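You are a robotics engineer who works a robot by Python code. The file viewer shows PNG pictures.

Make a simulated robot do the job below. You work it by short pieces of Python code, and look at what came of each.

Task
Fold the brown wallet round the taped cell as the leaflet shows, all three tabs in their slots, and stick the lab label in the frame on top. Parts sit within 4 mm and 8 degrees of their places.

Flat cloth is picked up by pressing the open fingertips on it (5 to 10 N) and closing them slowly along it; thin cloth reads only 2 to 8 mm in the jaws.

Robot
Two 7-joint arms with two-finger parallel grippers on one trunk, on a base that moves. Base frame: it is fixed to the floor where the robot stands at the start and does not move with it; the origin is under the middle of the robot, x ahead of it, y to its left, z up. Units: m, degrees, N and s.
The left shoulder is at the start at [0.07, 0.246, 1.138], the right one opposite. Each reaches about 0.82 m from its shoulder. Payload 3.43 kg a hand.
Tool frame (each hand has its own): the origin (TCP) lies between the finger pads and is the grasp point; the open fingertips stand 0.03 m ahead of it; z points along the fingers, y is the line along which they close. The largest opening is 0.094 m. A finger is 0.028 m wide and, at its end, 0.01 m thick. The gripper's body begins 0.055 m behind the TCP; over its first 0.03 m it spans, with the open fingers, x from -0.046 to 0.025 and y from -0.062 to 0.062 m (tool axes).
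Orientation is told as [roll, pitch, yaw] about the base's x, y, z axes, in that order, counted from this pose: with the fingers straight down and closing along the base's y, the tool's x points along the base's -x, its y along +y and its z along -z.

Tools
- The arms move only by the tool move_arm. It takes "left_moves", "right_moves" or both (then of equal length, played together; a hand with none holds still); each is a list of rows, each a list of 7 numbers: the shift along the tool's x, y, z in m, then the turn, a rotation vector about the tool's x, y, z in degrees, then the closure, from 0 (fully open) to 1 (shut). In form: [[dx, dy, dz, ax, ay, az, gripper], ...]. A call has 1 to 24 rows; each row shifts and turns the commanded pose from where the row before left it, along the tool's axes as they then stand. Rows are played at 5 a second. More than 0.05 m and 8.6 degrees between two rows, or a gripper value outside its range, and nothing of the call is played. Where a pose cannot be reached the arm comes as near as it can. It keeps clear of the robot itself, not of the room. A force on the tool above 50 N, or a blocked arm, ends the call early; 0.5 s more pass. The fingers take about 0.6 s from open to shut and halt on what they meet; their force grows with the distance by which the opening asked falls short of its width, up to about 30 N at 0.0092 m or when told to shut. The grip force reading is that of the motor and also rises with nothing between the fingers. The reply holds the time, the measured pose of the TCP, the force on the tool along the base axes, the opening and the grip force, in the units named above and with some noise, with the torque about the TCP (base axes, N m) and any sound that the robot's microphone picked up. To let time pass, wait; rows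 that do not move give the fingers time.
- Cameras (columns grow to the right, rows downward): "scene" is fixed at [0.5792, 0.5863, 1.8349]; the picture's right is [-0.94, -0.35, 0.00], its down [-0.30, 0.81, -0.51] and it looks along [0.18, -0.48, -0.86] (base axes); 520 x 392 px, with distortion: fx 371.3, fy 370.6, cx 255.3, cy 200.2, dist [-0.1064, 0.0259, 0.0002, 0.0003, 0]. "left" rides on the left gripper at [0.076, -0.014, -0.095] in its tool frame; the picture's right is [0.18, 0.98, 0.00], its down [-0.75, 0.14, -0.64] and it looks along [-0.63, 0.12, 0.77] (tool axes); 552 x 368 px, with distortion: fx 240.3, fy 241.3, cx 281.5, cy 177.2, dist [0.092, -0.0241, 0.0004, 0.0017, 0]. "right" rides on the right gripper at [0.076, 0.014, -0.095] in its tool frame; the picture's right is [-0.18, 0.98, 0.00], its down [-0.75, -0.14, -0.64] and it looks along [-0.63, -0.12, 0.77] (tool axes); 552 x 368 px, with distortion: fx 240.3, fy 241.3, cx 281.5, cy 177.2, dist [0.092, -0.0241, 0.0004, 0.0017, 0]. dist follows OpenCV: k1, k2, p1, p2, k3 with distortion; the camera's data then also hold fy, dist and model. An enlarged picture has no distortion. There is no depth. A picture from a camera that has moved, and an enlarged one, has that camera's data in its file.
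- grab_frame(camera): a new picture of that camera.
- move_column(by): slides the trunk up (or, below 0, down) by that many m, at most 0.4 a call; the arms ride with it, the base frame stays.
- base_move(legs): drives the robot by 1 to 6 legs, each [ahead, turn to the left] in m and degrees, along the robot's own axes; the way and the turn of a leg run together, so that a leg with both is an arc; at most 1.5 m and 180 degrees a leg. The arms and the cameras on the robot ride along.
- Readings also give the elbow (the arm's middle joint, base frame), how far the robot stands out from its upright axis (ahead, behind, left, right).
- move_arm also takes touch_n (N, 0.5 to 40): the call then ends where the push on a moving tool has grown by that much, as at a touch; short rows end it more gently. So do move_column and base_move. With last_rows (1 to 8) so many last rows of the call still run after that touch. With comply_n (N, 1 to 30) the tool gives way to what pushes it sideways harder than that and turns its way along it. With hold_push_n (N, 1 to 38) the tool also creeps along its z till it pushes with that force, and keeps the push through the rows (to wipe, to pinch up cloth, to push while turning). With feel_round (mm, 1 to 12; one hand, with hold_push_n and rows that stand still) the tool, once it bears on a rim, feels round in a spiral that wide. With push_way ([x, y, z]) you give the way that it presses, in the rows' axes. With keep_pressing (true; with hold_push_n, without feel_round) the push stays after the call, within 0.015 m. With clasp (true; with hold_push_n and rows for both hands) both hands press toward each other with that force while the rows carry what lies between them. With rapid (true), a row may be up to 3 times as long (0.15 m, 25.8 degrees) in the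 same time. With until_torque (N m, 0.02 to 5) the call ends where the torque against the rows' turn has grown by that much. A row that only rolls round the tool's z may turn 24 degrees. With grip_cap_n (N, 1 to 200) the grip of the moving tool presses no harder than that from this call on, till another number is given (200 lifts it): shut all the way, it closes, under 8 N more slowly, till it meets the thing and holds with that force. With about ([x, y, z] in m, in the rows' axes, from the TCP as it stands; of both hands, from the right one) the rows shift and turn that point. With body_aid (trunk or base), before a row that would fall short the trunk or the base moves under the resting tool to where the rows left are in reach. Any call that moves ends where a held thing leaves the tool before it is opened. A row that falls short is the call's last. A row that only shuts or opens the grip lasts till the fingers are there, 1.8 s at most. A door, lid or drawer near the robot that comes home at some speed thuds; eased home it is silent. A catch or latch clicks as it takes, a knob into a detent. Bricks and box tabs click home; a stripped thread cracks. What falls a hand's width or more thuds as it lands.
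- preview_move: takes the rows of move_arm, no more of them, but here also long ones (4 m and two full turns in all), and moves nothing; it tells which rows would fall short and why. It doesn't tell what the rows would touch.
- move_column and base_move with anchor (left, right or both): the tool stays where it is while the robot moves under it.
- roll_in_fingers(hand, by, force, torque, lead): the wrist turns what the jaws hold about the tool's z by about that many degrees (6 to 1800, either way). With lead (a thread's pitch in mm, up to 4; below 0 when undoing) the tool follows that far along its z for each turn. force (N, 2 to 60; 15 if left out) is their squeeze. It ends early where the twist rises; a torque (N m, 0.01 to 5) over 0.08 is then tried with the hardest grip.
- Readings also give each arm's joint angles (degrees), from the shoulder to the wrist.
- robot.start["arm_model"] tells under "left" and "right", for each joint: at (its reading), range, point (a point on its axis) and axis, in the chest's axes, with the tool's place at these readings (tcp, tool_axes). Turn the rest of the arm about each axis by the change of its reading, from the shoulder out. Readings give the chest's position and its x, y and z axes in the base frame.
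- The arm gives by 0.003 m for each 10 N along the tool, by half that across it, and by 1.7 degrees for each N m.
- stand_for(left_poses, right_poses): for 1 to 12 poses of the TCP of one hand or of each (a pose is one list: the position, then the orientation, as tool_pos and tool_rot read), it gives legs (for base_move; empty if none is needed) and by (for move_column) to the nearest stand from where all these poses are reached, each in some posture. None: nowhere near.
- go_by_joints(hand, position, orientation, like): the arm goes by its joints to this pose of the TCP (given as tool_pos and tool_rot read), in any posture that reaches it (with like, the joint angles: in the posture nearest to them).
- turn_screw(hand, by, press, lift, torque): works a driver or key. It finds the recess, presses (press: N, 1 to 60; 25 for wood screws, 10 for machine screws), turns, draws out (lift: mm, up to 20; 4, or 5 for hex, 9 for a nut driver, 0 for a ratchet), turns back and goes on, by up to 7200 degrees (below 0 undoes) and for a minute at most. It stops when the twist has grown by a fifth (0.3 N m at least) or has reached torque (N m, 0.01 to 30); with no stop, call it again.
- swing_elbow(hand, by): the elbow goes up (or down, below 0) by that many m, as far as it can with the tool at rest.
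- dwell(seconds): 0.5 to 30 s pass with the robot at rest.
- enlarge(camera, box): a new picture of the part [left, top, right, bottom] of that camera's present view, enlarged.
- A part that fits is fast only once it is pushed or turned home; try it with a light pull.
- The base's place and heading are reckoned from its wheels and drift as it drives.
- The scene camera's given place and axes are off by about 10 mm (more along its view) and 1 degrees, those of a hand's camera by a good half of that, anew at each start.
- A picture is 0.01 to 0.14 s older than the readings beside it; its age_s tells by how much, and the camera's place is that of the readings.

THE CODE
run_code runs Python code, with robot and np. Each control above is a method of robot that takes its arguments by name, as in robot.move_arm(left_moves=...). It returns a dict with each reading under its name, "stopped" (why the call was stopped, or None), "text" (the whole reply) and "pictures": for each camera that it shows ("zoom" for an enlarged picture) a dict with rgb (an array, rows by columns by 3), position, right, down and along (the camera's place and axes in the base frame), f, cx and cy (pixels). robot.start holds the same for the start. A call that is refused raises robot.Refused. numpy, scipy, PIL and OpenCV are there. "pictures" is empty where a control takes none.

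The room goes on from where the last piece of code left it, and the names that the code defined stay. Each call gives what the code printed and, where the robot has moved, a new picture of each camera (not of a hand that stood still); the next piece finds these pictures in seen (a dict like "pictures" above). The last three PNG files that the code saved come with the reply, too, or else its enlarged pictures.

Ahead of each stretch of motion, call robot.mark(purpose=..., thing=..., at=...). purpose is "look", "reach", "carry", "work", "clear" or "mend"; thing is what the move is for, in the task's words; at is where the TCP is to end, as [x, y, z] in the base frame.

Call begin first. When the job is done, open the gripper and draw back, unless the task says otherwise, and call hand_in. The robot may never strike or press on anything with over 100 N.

Request:
begin()

```text
The code runs in /workdir/runs/start0.
clock: 0.0
left_tool_pos: [0.4512, 0.5251, 1.0608]
left_tool_rot: [0.0, 0.1, 0.0]
left_contact_force: [0.9, -0.1, -1.0]
left_torque: [0.01, 0.01, 0.0]
left_gripper_width: 0.094
left_grasp_force: 0.0
left_joint angles: [145.0, 2.4, -46.8, 89.6, 47.5, -77.6, -31.1]
left_elbow: [0.2502, 0.2788, 1.3634]
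right_tool_pos: [0.3749, -0.6076, 1.1048]
right_tool_rot: [0.0, 0.0, 0.0]
right_contact_force: [-1.2, 0.4, 0.0]
right_torque: [-0.03, -0.01, 0.0]
right_gripper_width: 0.0938
right_grasp_force: 0.1
right_joint angles: [152.9, 11.1, -56.5, 85.9, 41.8, -83.8, -37.4]
right_elbow: [0.2123, -0.3249, 1.3773]
trunk travel left (down, up): [-0.718, 0.122]
robot x, y, heading: [0.0036, -0.001, 0.0]
stands out: [0.51, 0.272, 0.586, 0.67]
chest position: [0.0013, 0.0014, 1.138]
chest axes: [[1.0, 0.0, -0.0001], [0.0, 1.0, 0.0], [0.0001, 0.0, 1.0]]
at 0 s; pictures: scene, right, left
```

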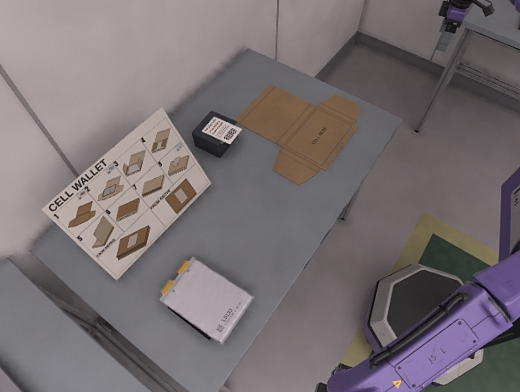

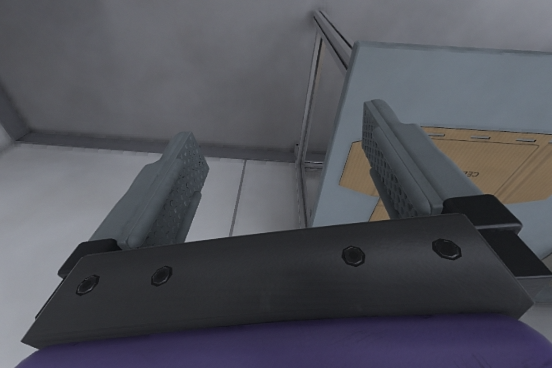

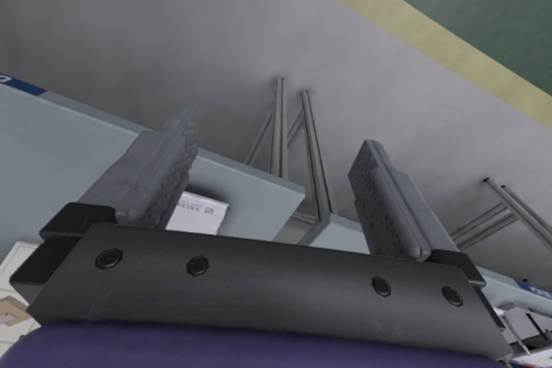

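```python
from PIL import Image
import cv2
def z(cam,box,name):
    r=robot.enlarge(camera=cam,box=box)
    p=r['pictures']['zoom']
    Image.fromarray(p['rgb']).save(name)
    print(name,p['rgb'].shape,{k:v for k,v in p.items() if k!='rgb'})
    return p
pl=z('scene',[35,100,225,285],'leaf.png')
pw=z('scene',[230,75,370,195],'wal.png')
pc=z('scene',[150,245,270,350],'cell.png')
print(robot.start.keys())
```

```text
leaf.png (392, 520, 3) {'position': array([0.5792, 0.5863, 1.8349]), 'right': array([-0.9382, -0.3462,  0.    ]), 'down': array([-0.2977,  0.807 , -0.5101]), 'along': array([ 0.1766, -0.4785, -0.8601]), 'f': 750.4, 'cx': 523.6, 'cy': 212.3, 'age_s': 0.045}
wal.png (392, 520, 3) {'position': array([0.5792, 0.5863, 1.8349]), 'right': array([-0.9382, -0.3462,  0.    ]), 'down': array([-0.2977,  0.807 , -0.5101]), 'along': array([ 0.1766, -0.4785, -0.8601]), 'f': 1181.1, 'cx': 114.2, 'cy': 408.0, 'age_s': 0.045}
cell.png (392, 520, 3) {'position': array([0.5792, 0.5863, 1.8349]), 'right': array([-0.9382, -0.3462,  0.    ]), 'down': array([-0.2977,  0.807 , -0.5101]), 'along': array([ 0.1766, -0.4785, -0.8601]), 'f': 1332.4, 'cx': 427.1, 'cy': -161.3, 'age_s': 0.045}
dict_keys(['stopped', 'text', 'clock', 'left_tool_pos', 'left_tool_rot', 'left_contact_force', 'left_torque', 'left_gripper_width', 'left_grasp_force', 'left_joint angles', 'left_elbow', 'right_tool_pos', 'right_tool_rot', 'right_contact_force', 'right_torque', 'right_gripper_width', 'right_grasp_force', 'right_joint angles', 'right_elbow', 'trunk travel left (down, up)', 'robot x, y, heading', 'stands out', 'chest position', 'chest axes', 'pictures', 'arm_model'])
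at 0 s; pictures: leaf.png, wal.png, cell.png
```

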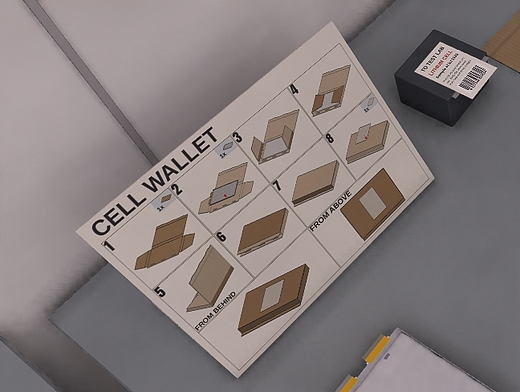

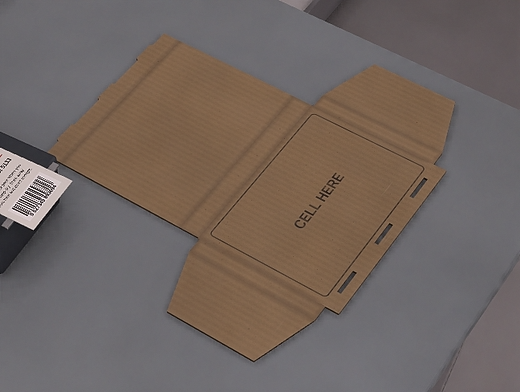

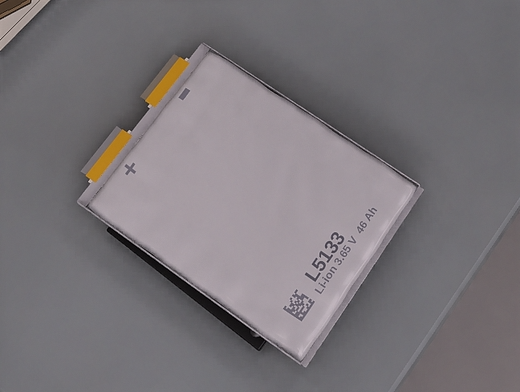

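```python
def ray(p,u,v):
    d=p['along']+p['right']*(u-p['cx'])/p['f']+p['down']*(v-p['cy'])/p.get('fy',p['f'])
    return d
def proj(p,X):
    d=np.asarray(X,float)-p['position']
    zc=d@p['along']
    x=(d@p['right'])/zc; y=(d@p['down'])/zc
    if 'dist' in p and p['dist'] is not None:
        k1,k2,p1,p2,k3=p['dist']
        r2=x*x+y*y
        s=1+k1*r2+k2*r2*r2+k3*r2**3
        x,y=x*s+2*p1*x*y+p2*(r2+2*x*x), y*s+p1*(r2+2*y*y)+2*p2*x*y
    return np.stack([p['cx']+p['f']*x,p['cy']+p.get('fy',p['f'])*y],-1)
def zz(cam,box):
    return robot.enlarge(camera=cam,box=box)['pictures']['zoom']
def mosaic(cam,box,scale=6,W=520,H=392):
    # undistorted stitched view at 'scale'
    w=W/scale*1.0;h=H/scale
    xs=np.arange(box[0],box[2],w*0.8);ys=np.arange(box[1],box[3],h*0.8)
    ps=[]
    for x in xs:
        for y in ys:
            x0=min(x,W-w-1);y0=min(y,H-h-1)
            ps.append(zz(cam,[int(x0),int(y0),int(x0+w),int(y0+h)]))
    return ps
def warp(ps,P):
    # P: HxWx3 world points
    out=np.zeros(P.shape,float);ws=np.zeros(P.shape[:2])
    for p in ps:
        uv=proj(p,P.reshape(-1,3)).reshape(P.shape[0],P.shape[1],2).astype(np.float32)
        im=cv2.remap(p['rgb'],uv[...,0],uv[...,1],cv2.INTER_CUBIC)
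        h,w=p['rgb'].shape[:2]
        wt=np.clip(np.minimum(np.minimum(uv[...,0]-2,w-3-uv[...,0]),np.minimum(uv[...,1]-2,h-3-uv[...,1])),0,30)
        out+=im*wt[...,None];ws+=wt
    return (out/np.maximum(ws,1e-6)[...,None]).clip(0,255).astype(np.uint8)
ps_leaf=mosaic('scene',[35,100,220,285])
print(len(ps_leaf))
cs=[(76,232),(333,21),(435,180),(238,378)]
R=np.array([ray(pl,*c) for c in cs])
# parallelogram depth
A=np.stack([R[1],-R[2],R[3]],1); s=np.linalg.solve(A,R[0])
C=np.array([R[0],R[1]*s[0],R[2]*s[1],R[3]*s[2]])
print(np.linalg.norm(C[1]-C[0]),np.linalg.norm(C[3]-C[0]))
Wd=1500;Hd=int(Wd*np.linalg.norm(C[3]-C[0])/np.linalg.norm(C[1]-C[0]))
a,b=np.meshgrid(np.linspace(0,1,Wd),np.linspace(0,1,Hd))
P=pl['position']+C[0]+a[...,None]*(C[1]-C[0])+b[...,None]*(C[3]-C[0])
L=warp(ps_leaf,P)
Image.fromarray(L).save('leaf.png')
Image.fromarray(L[int(Hd*.12):int(Hd*.68),:Wd//2+10]).resize((1520,int(Hd*1.12)),Image.LANCZOS).save('leafa.png')
Image.fromarray(L[int(Hd*.12):int(Hd*.68),Wd//2-10:]).resize((1520,int(Hd*1.12)),Image.LANCZOS).save('leafb.png')
```

```text
12
0.47728514649544784 0.34787620977692935
at 0 s; pictures: leaf.png, leafa.png, leafb.png
```

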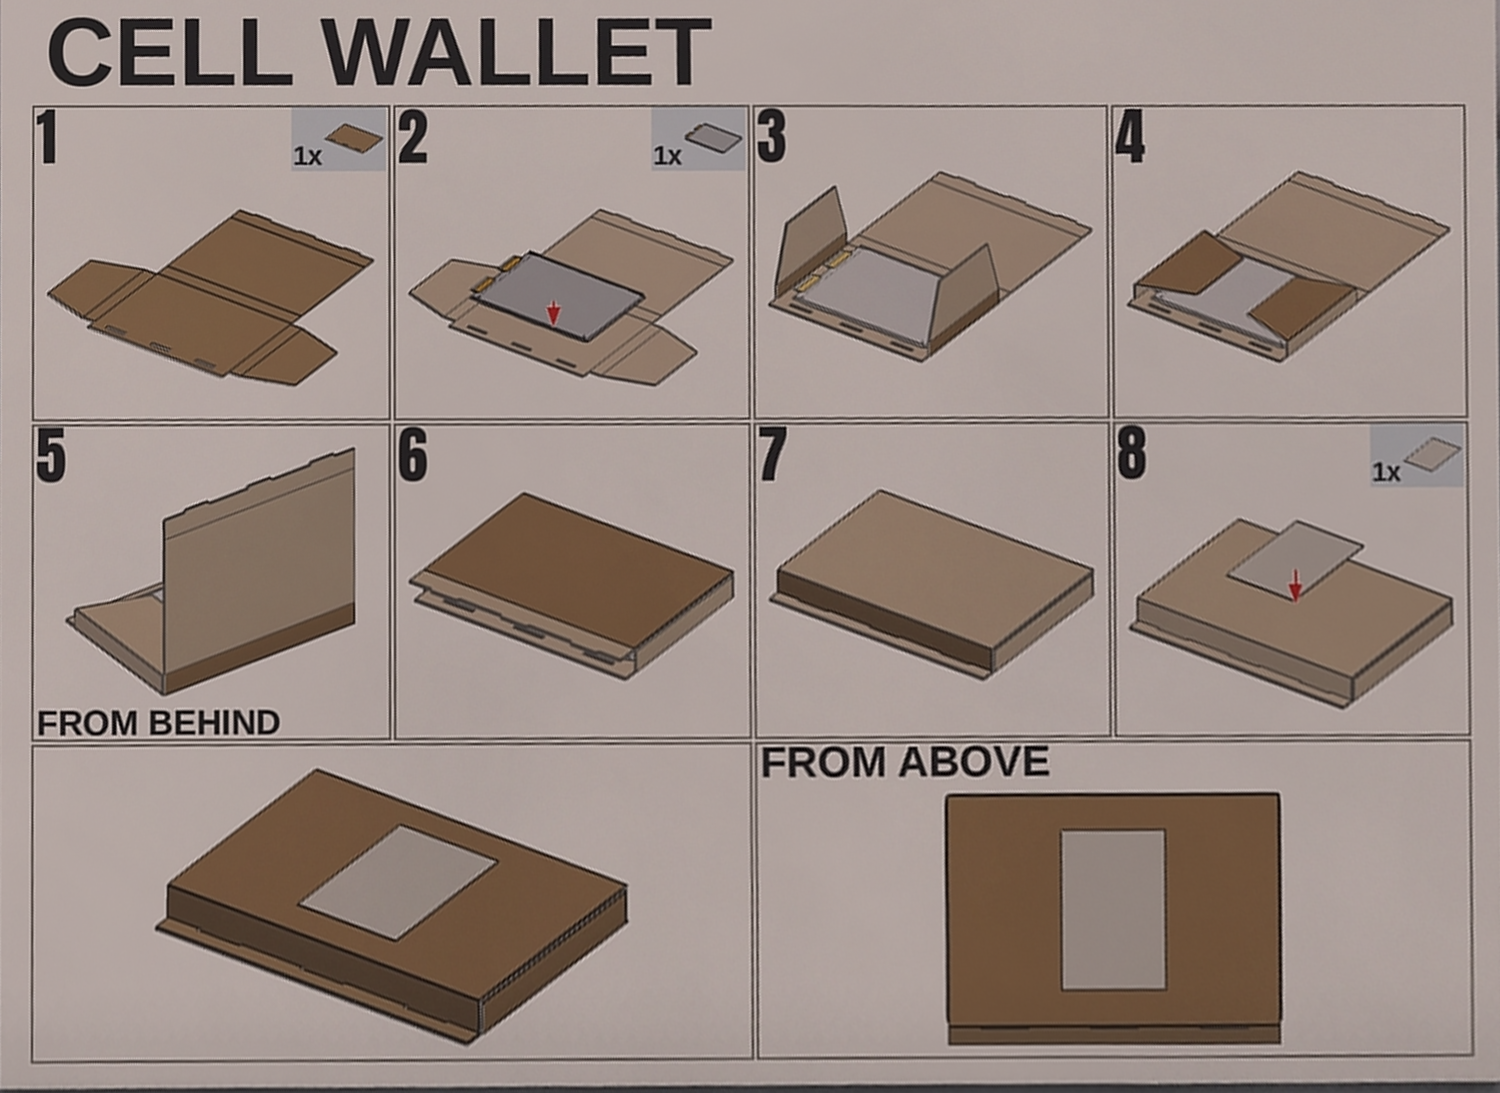

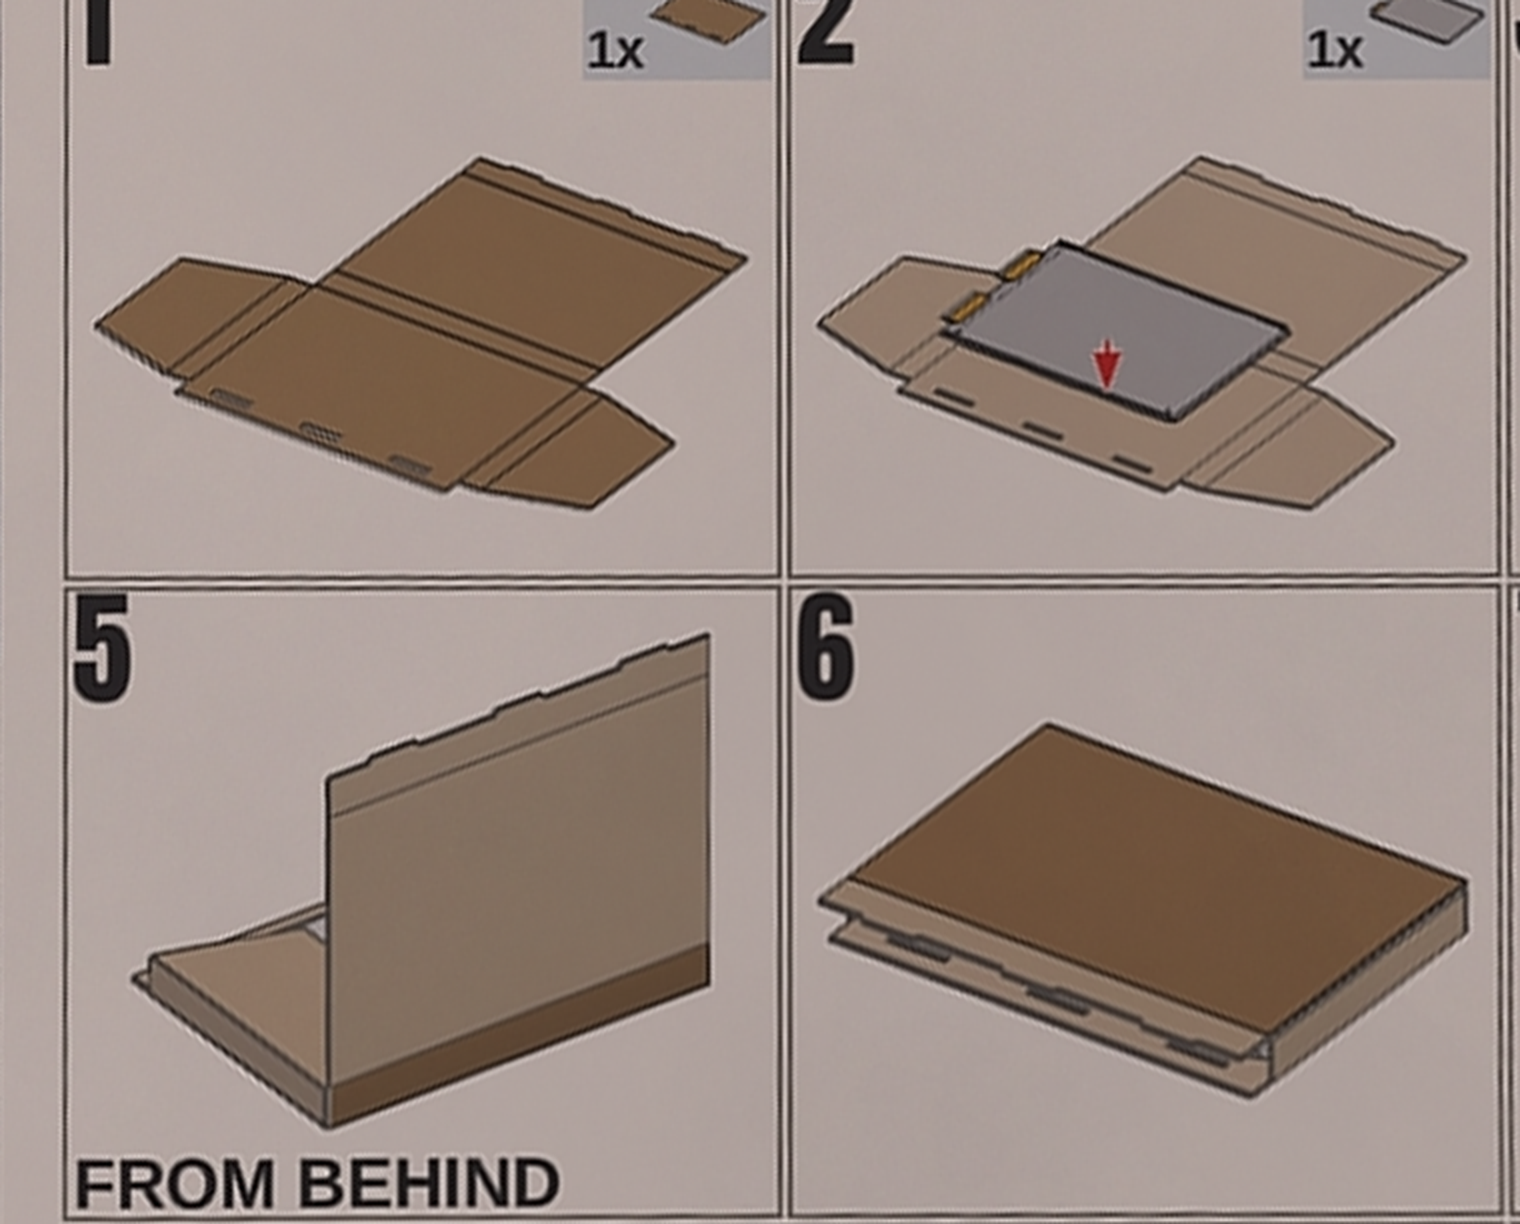

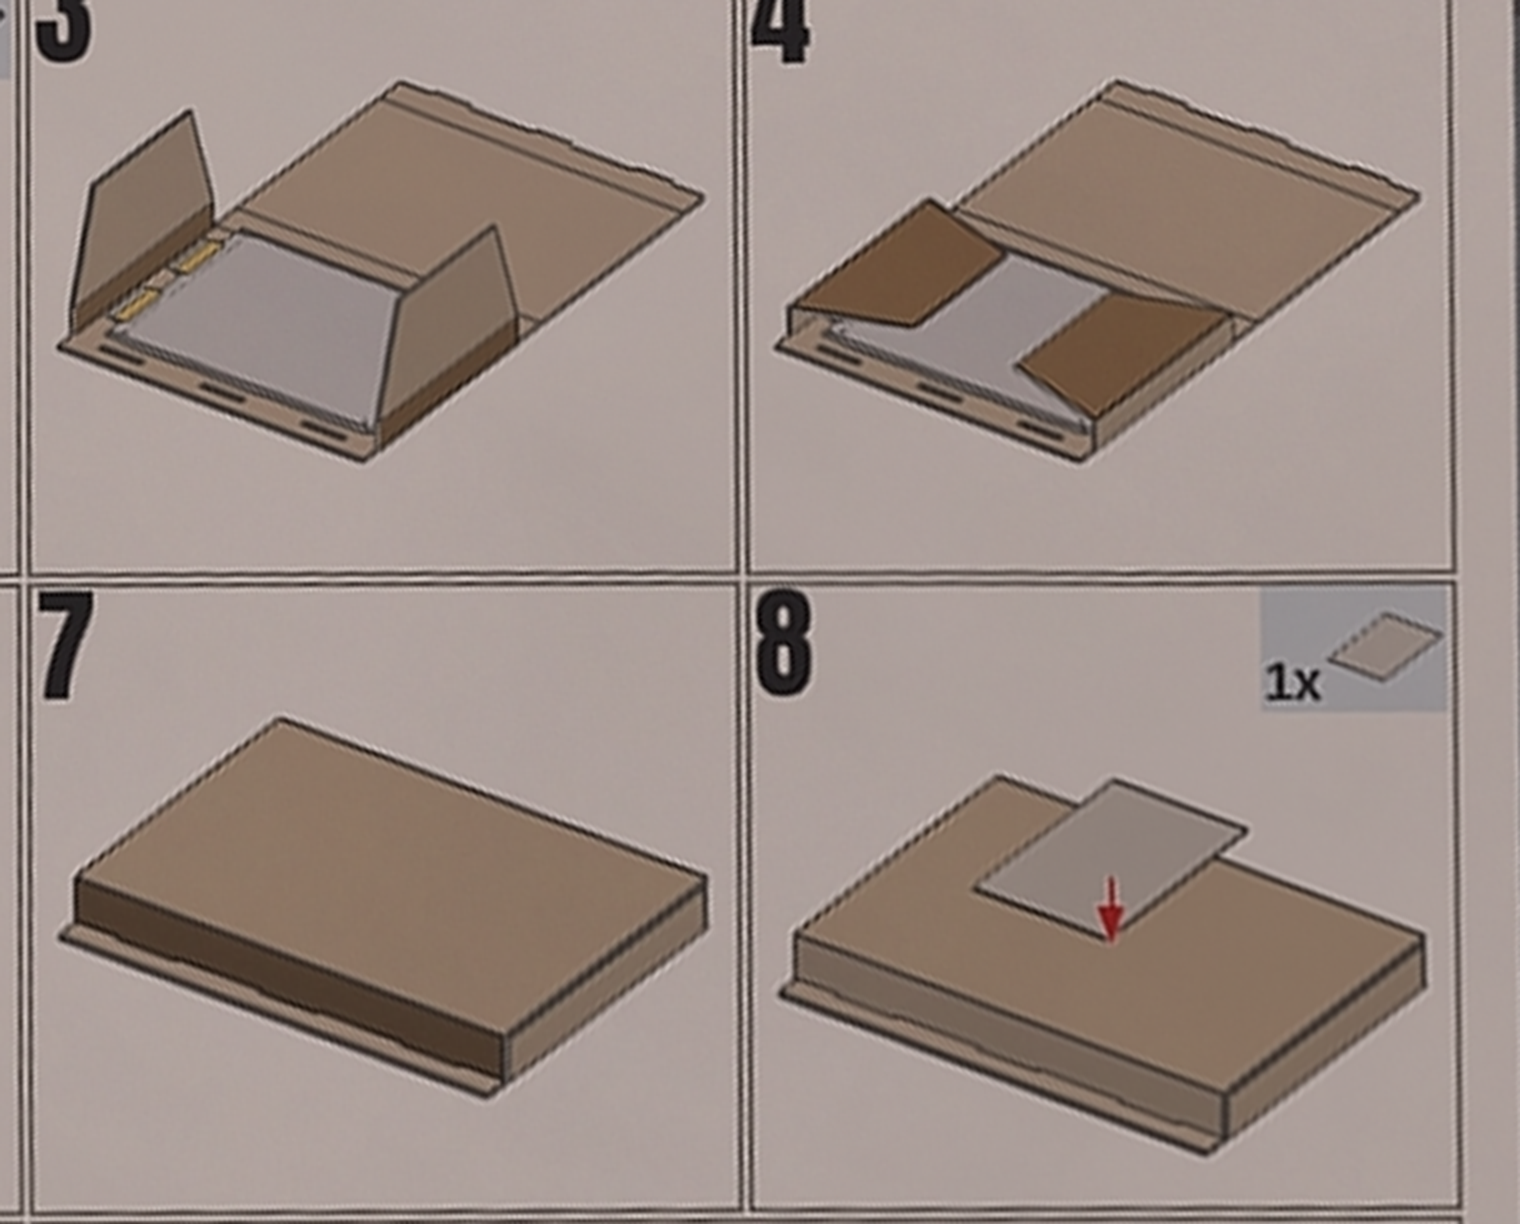

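```python
pr=z('right',[330,90,550,236],'r.png')
pL=z('left',[160,140,320,246],'l.png')
pd=z('scene',[180,100,266,165],'disp.png')
print(robot.start['arm_model'])
print({k:v for k,v in robot.start['pictures']['right'].items() if k!='rgb'})
```

```text
r.png (372, 552, 3) {'position': array([ 0.2999, -0.5927,  1.2004]), 'right': array([1.845e-01, 9.828e-01, 1.000e-04]), 'down': array([ 0.7531, -0.1414,  0.6425]), 'along': array([ 0.6315, -0.1185, -0.7662]), 'f': 623.2, 'cx': -109.5, 'cy': 221.8, 'age_s': 0.046}
l.png (372, 552, 3) {'position': array([0.3758, 0.5112, 1.1543]), 'right': array([-1.839e-01,  9.830e-01, -5.000e-04]), 'down': array([0.754 , 0.1413, 0.6415]), 'along': array([ 0.6306,  0.1176, -0.7671]), 'f': 841.9, 'cx': 417.5, 'cy': 131.8, 'age_s': 0.022}
disp.png (392, 520, 3) {'position': array([0.5792, 0.5863, 1.8349]), 'right': array([-0.9382, -0.3462,  0.    ]), 'down': array([-0.2977,  0.807 , -0.5101]), 'along': array([ 0.1766, -0.4785, -0.8601]), 'f': 2191.3, 'cx': 453.1, 'cy': 600.0, 'age_s': 0.045}
{'left': {'at': [145.05, 2.38, -46.76, 89.59, 47.52, -77.58, -31.14], 'range': [[-66.0, 170.0], [-23.0, 147.0], [-147.0, 147.0], [2.0, 144.0], [-164.0, 164.0], [-164.0, 164.0], [-172.0, 172.0]], 'point': [[0.0699, 0.1771, 0.0001], [0.0699, 0.2463, 0.0001], [0.1196, 0.2499, 0.0712], [0.2517, 0.28, 0.2248], [0.3272, 0.359, 0.2052], [0.4519, 0.5246, 0.1116], [0.452, 0.5246, 0.0566]], 'axis': [[0.0, -1.0, 0.0], [-0.8197, 0.0, 0.5728], [-0.5723, -0.0416, -0.819], [-0.6134, 0.6845, 0.3939], [-0.5483, -0.7281, 0.4114], [0.4475, -0.7413, 0.5003], [-0.0002, 0.0, 1.0]], 'slides': [False, False, False, False, False, False, False], 'tcp': [0.452, 0.5246, -0.0784], 'tool_axes': [[-1.0, 0.0002, -0.0002], [0.0002, 1.0, 0.0], [0.0002, 0.0, -1.0]]}, 'right': {'at': [152.89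, 11.08, -56.49, 85.88, 41.8, -83.83, -37.37], 'range': [[-66.0, 170.0], [-23.0, 147.0], [-147.0, 147.0], [2.0, 144.0], [-164.0, 164.0], [-164.0, 164.0], [-172.0, 172.0]], 'point': [[0.0699, -0.177, 0.0001], [0.0699, -0.2462, 0.0001], [0.1087, -0.2629, 0.076], [0.2117, -0.3261, 0.2413], [0.2722, -0.4189, 0.2327], [0.3744, -0.6077, 0.1576], [0.3744, -0.6077, 0.1026]], 'axis': [[0.0, -1.0, 0.0], [0.8902, 0.0, -0.4556], [0.4471, -0.1921, 0.8736], [0.7906, 0.5418, -0.2854], [0.4495, -0.83, -0.3303], [-0.5255, -0.6882, -0.5002], [0.0004, -0.0003, -1.0]], 'slides': [False, False, False, False, False, False, False], 'tcp': [0.3745, -0.6077, -0.0324], 'tool_axes': [[-1.0, 0.0001, -0.0004], [0.0001, 1.0, -0.0003], [0.0004, -0.0003, -1.0]]}}
{'position': array([ 0.2999, -0.5927,  1.2004]), 'right': array([1.845e-01, 9.828e-01, 1.000e-04]), 'down': array([ 0.7531, -0.1414,  0.6425]), 'along': array([ 0.6315, -0.1185, -0.7662]), 'f': 240.3, 'cx': 281.5, 'cy': 177.2, 'fy': 241.3, 'dist': array([ 0.092 , -0.0241,  0.0004,  0.0017,  0.    ]), 'model': 'radial', 'age_s': 0.046}
at 0 s; pictures: r.png, l.png, disp.png
```

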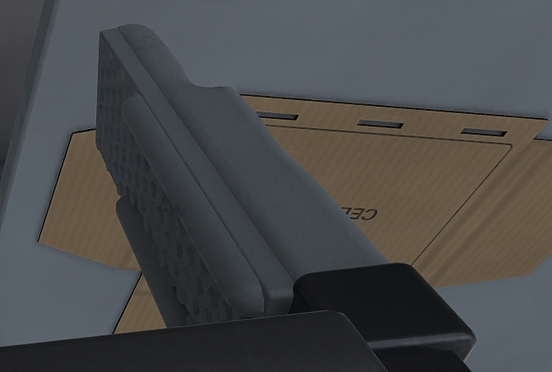

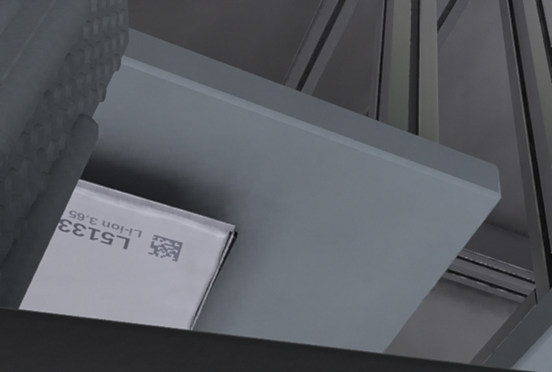

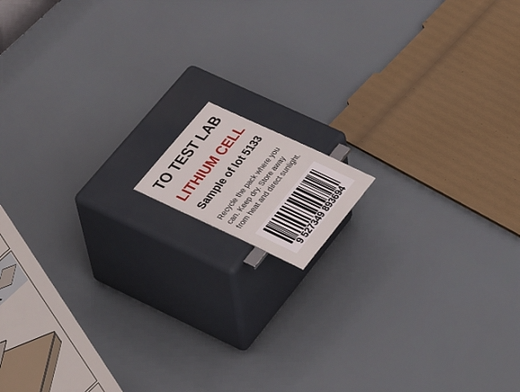

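```python
np.set_printoptions(precision=4,suppress=True,linewidth=150)
def tri(*obs):
    A=np.zeros((3,3));b=np.zeros(3)
    for p,uv in obs:
        d=ray(p,*uv);d=d/np.linalg.norm(d);M=np.eye(3)-np.outer(d,d)
        A+=M;b+=M@p['position']
    X=np.linalg.solve(A,b)
    e=[np.linalg.norm(np.cross(X-p['position'],ray(p,*uv)/np.linalg.norm(ray(p,*uv)))) for p,uv in obs]
    return X,np.array(e)
def onz(p,uv,zv):
    d=ray(p,*uv);return p['position']+d*(zv-p['position'][2])/d[2]
print(tri((pw,(346,282)),(pr,(483,132))))
print(tri((pw,(383,234)),(pr,(380,124))))
print(tri((pw,(338,313)),(pr,(548,120))))
print(tri((pw,(455,100)),(pr,(73,133))))
print(tri((pw,(374,65)),(pr,(38,241))))
print('cell',tri((pc,(299,305)),(pL,(166,249))),tri((pc,(305,367)),(pL,(236,226))))
```

```text
(array([ 0.6117, -0.2164,  0.8142]), array([0.0021, 0.0021]))
(array([ 0.5898, -0.2928,  0.8159]), array([0.0019, 0.0019]))
(array([ 0.6096, -0.1745,  0.8136]), array([0.0023, 0.0023]))
(array([ 0.5553, -0.5099,  0.8235]), array([0.0012, 0.0012]))
(array([ 0.6588, -0.5373,  0.8192]), array([0.0018, 0.0018]))
cell (array([0.734 , 0.436 , 0.8476]), array([0.0044, 0.0044])) (array([0.714 , 0.472 , 0.8432]), array([0.004, 0.004]))
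at 0 s; pictures: none, as the robot has not moved
```

```python
def topview(ps,c,yaw,hx,hy,zv,res=0.0004,grid=0.02,name=None,lab=True):
    # image up = +a (yaw dir), image left = +b
    ca,sa=np.cos(np.radians(yaw)),np.sin(np.radians(yaw))
    ea=np.array([ca,sa,0]);eb=np.array([-sa,ca,0])
    a=np.arange(hx[1],hx[0],-res);b=np.arange(hy[1],hy[0],-res)
    P=np.array([c[0],c[1],zv])+a[:,None,None]*ea+b[None,:,None]*eb
    im=np.ascontiguousarray(warp(ps,P))
    im=np.clip(im.astype(float)*1.5,0,255).astype(np.uint8)
    if grid:
        for g in np.arange(np.ceil(hx[0]/grid),np.floor(hx[1]/grid)+1)*grid:
            y=int(round((hx[1]-g)/res));cv2.putText(im,'%d'%round(g*1000),(2,y+4),0,0.4,(255,255,0),1)
            for h in np.arange(np.ceil(hy[0]/grid),np.floor(hy[1]/grid)+1)*grid:
                x=int(round((hy[1]-h)/res));cv2.circle(im,(x,y),1,(0,255,255),-1)
        for h in np.arange(np.ceil(hy[0]/grid),np.floor(hy[1]/grid)+1)*grid:
            x=int(round((hy[1]-h)/res));cv2.putText(im,'%d'%round(h*1000),(x-12,12),0,0.4,(255,255,0),1)
    if name: Image.fromarray(im).save(name)
    return im
ps_all=mosaic('scene',[20,30,420,392],scale=3)
topview(ps_all,(0,0),0,(0.35,1.45),(-0.75,0.7),0.815,res=0.001,grid=0.1,name='top.png')
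ps_w0=mosaic('scene',[185,75,365,195],scale=6)
topview(ps_w0,(0.59,-0.293),-15,(-0.08,0.42),(-0.25,0.28),0.815,res=0.0004,name='topw.png');
```

```text
at 0 s; pictures: top.png, topw.png
```

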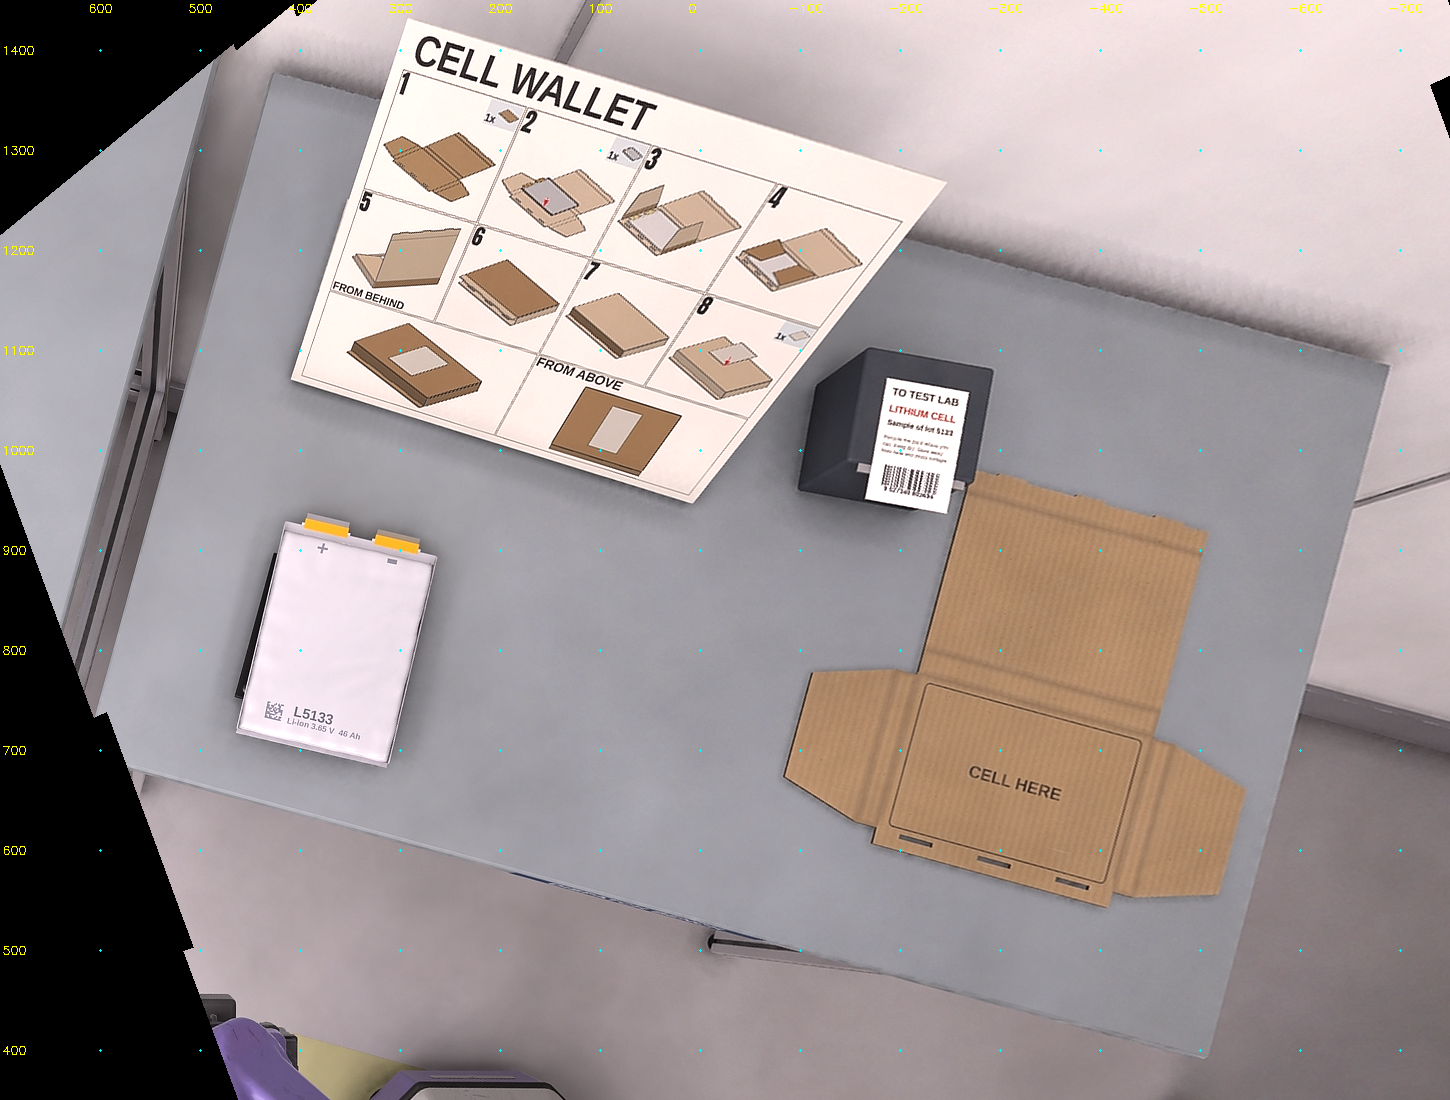

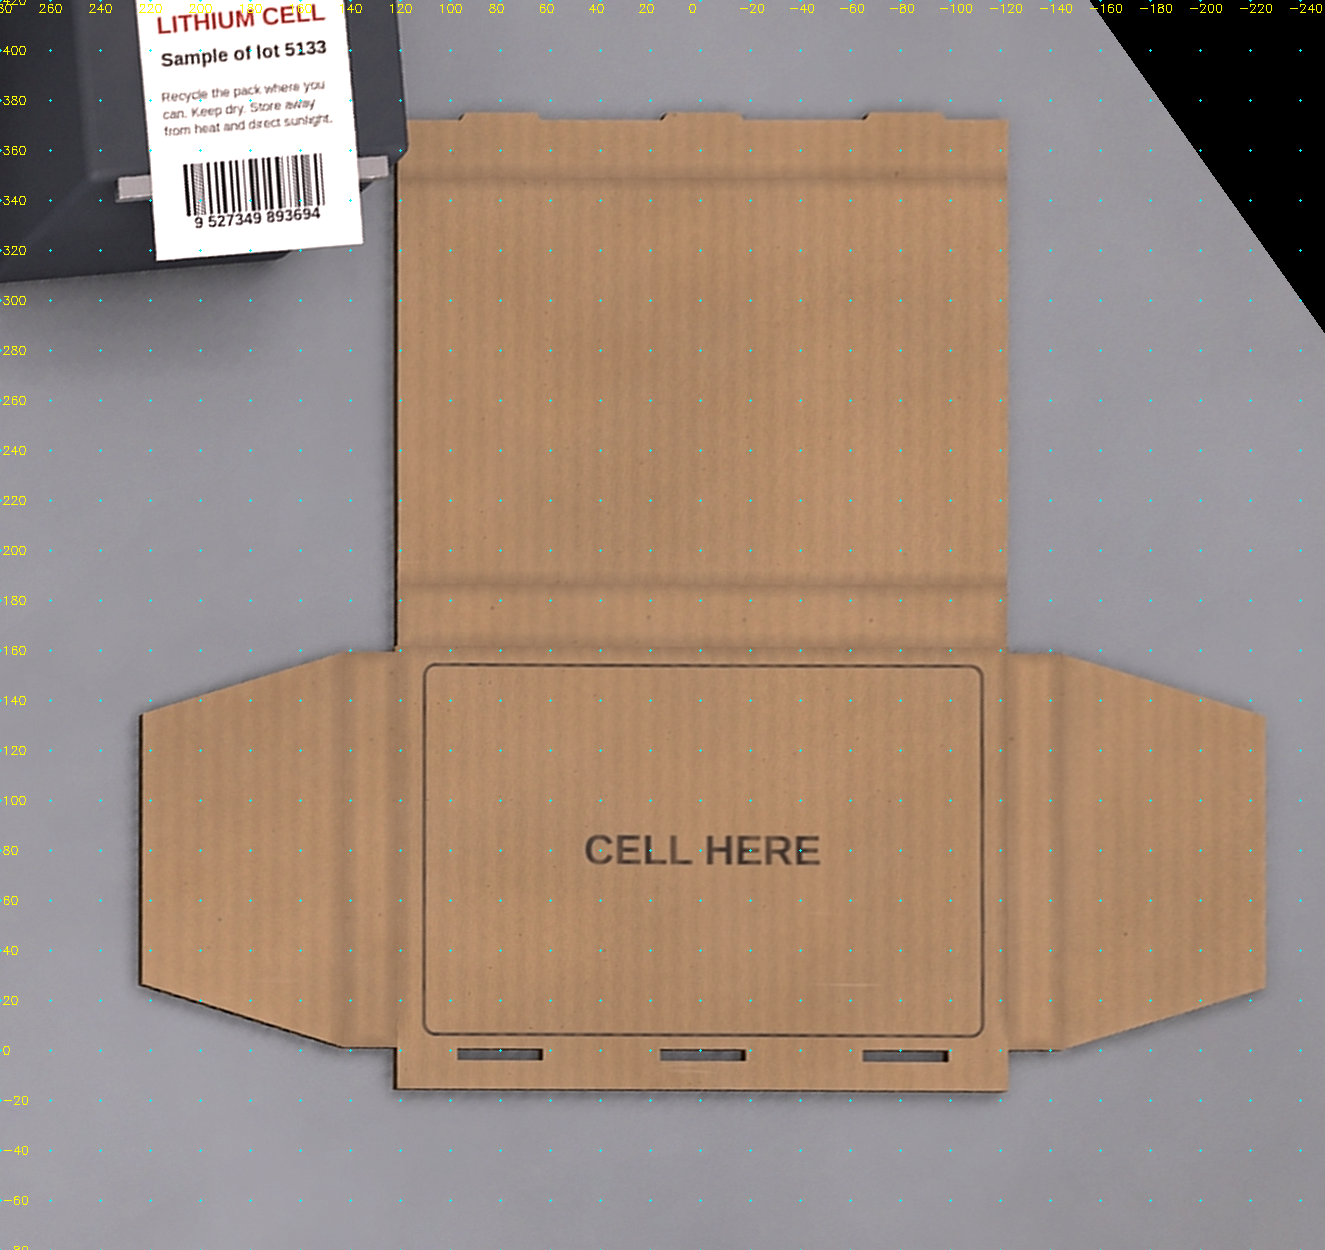

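```python
def zs(cam,box,name,s=2,g=1.6):
    p=zz(cam,box)
    im=np.clip(255*(p['rgb']/255.)**(1/g),0,255).astype(np.uint8)
    Image.fromarray(im).resize((int(im.shape[1]*s),int(im.shape[0]*s)),Image.LANCZOS).save(name)
    q=dict(p);q['f']=p['f']*s;q['cx']=(p['cx']+.5)*s-.5;q['cy']=(p['cy']+.5)*s-.5;q['rgb']=cv2.resize(p['rgb'],None,fx=s,fy=s,interpolation=cv2.INTER_CUBIC)
    return q
a1=zs('scene',[262,140,332,192],'a1.png')
a2=zs('scene',[152,285,238,349],'a2.png',g=2.2)
a3=zs('left',[165,178,245,232],'a3.png',g=2.0)
```

```text
at 0 s; pictures: a1.png, a2.png, a3.png
```

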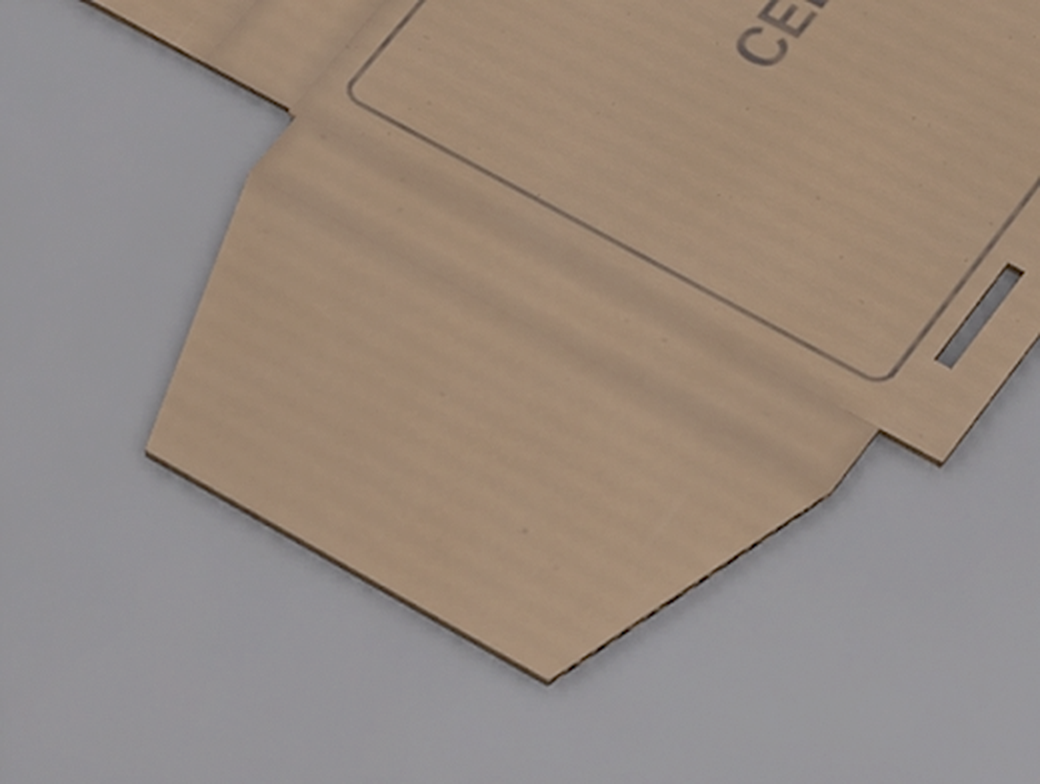

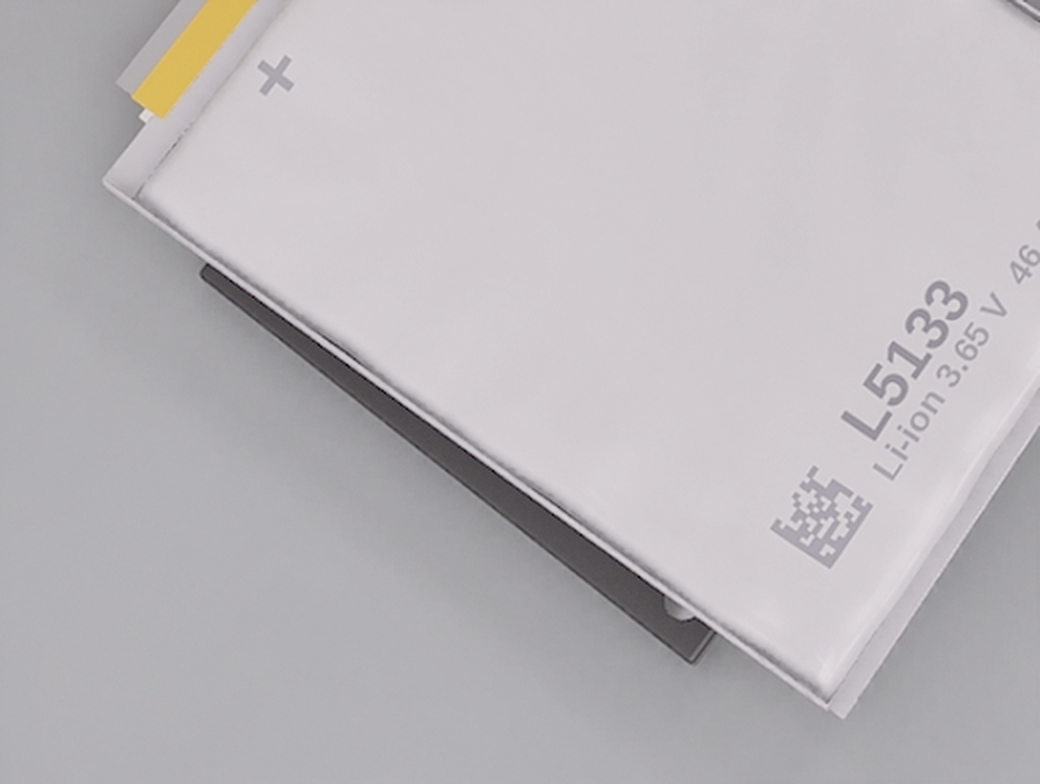

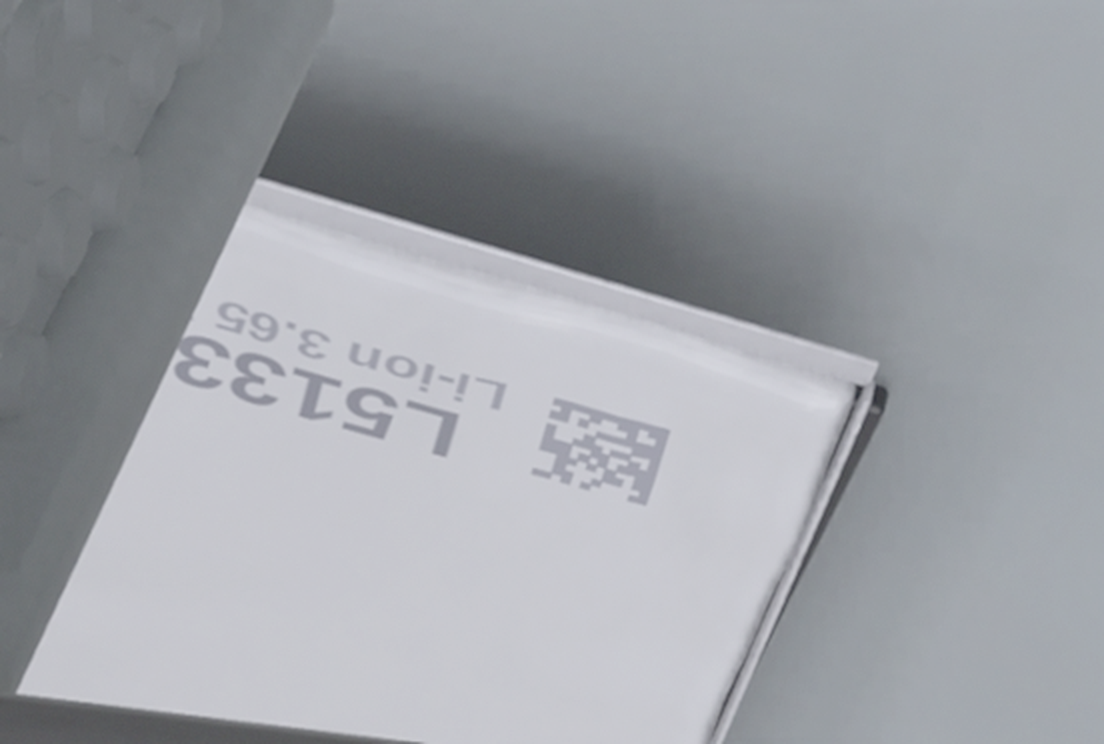

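```python
a4=zs('scene',[228,82,314,147],'a4.png')
a5=zs('right',[330,130,420,225],'a5.png',g=2.0)
a6=zs('scene',[150,250,225,310],'a6.png',g=1.6)
```

```text
at 0 s; pictures: a4.png, a5.png, a6.png
```

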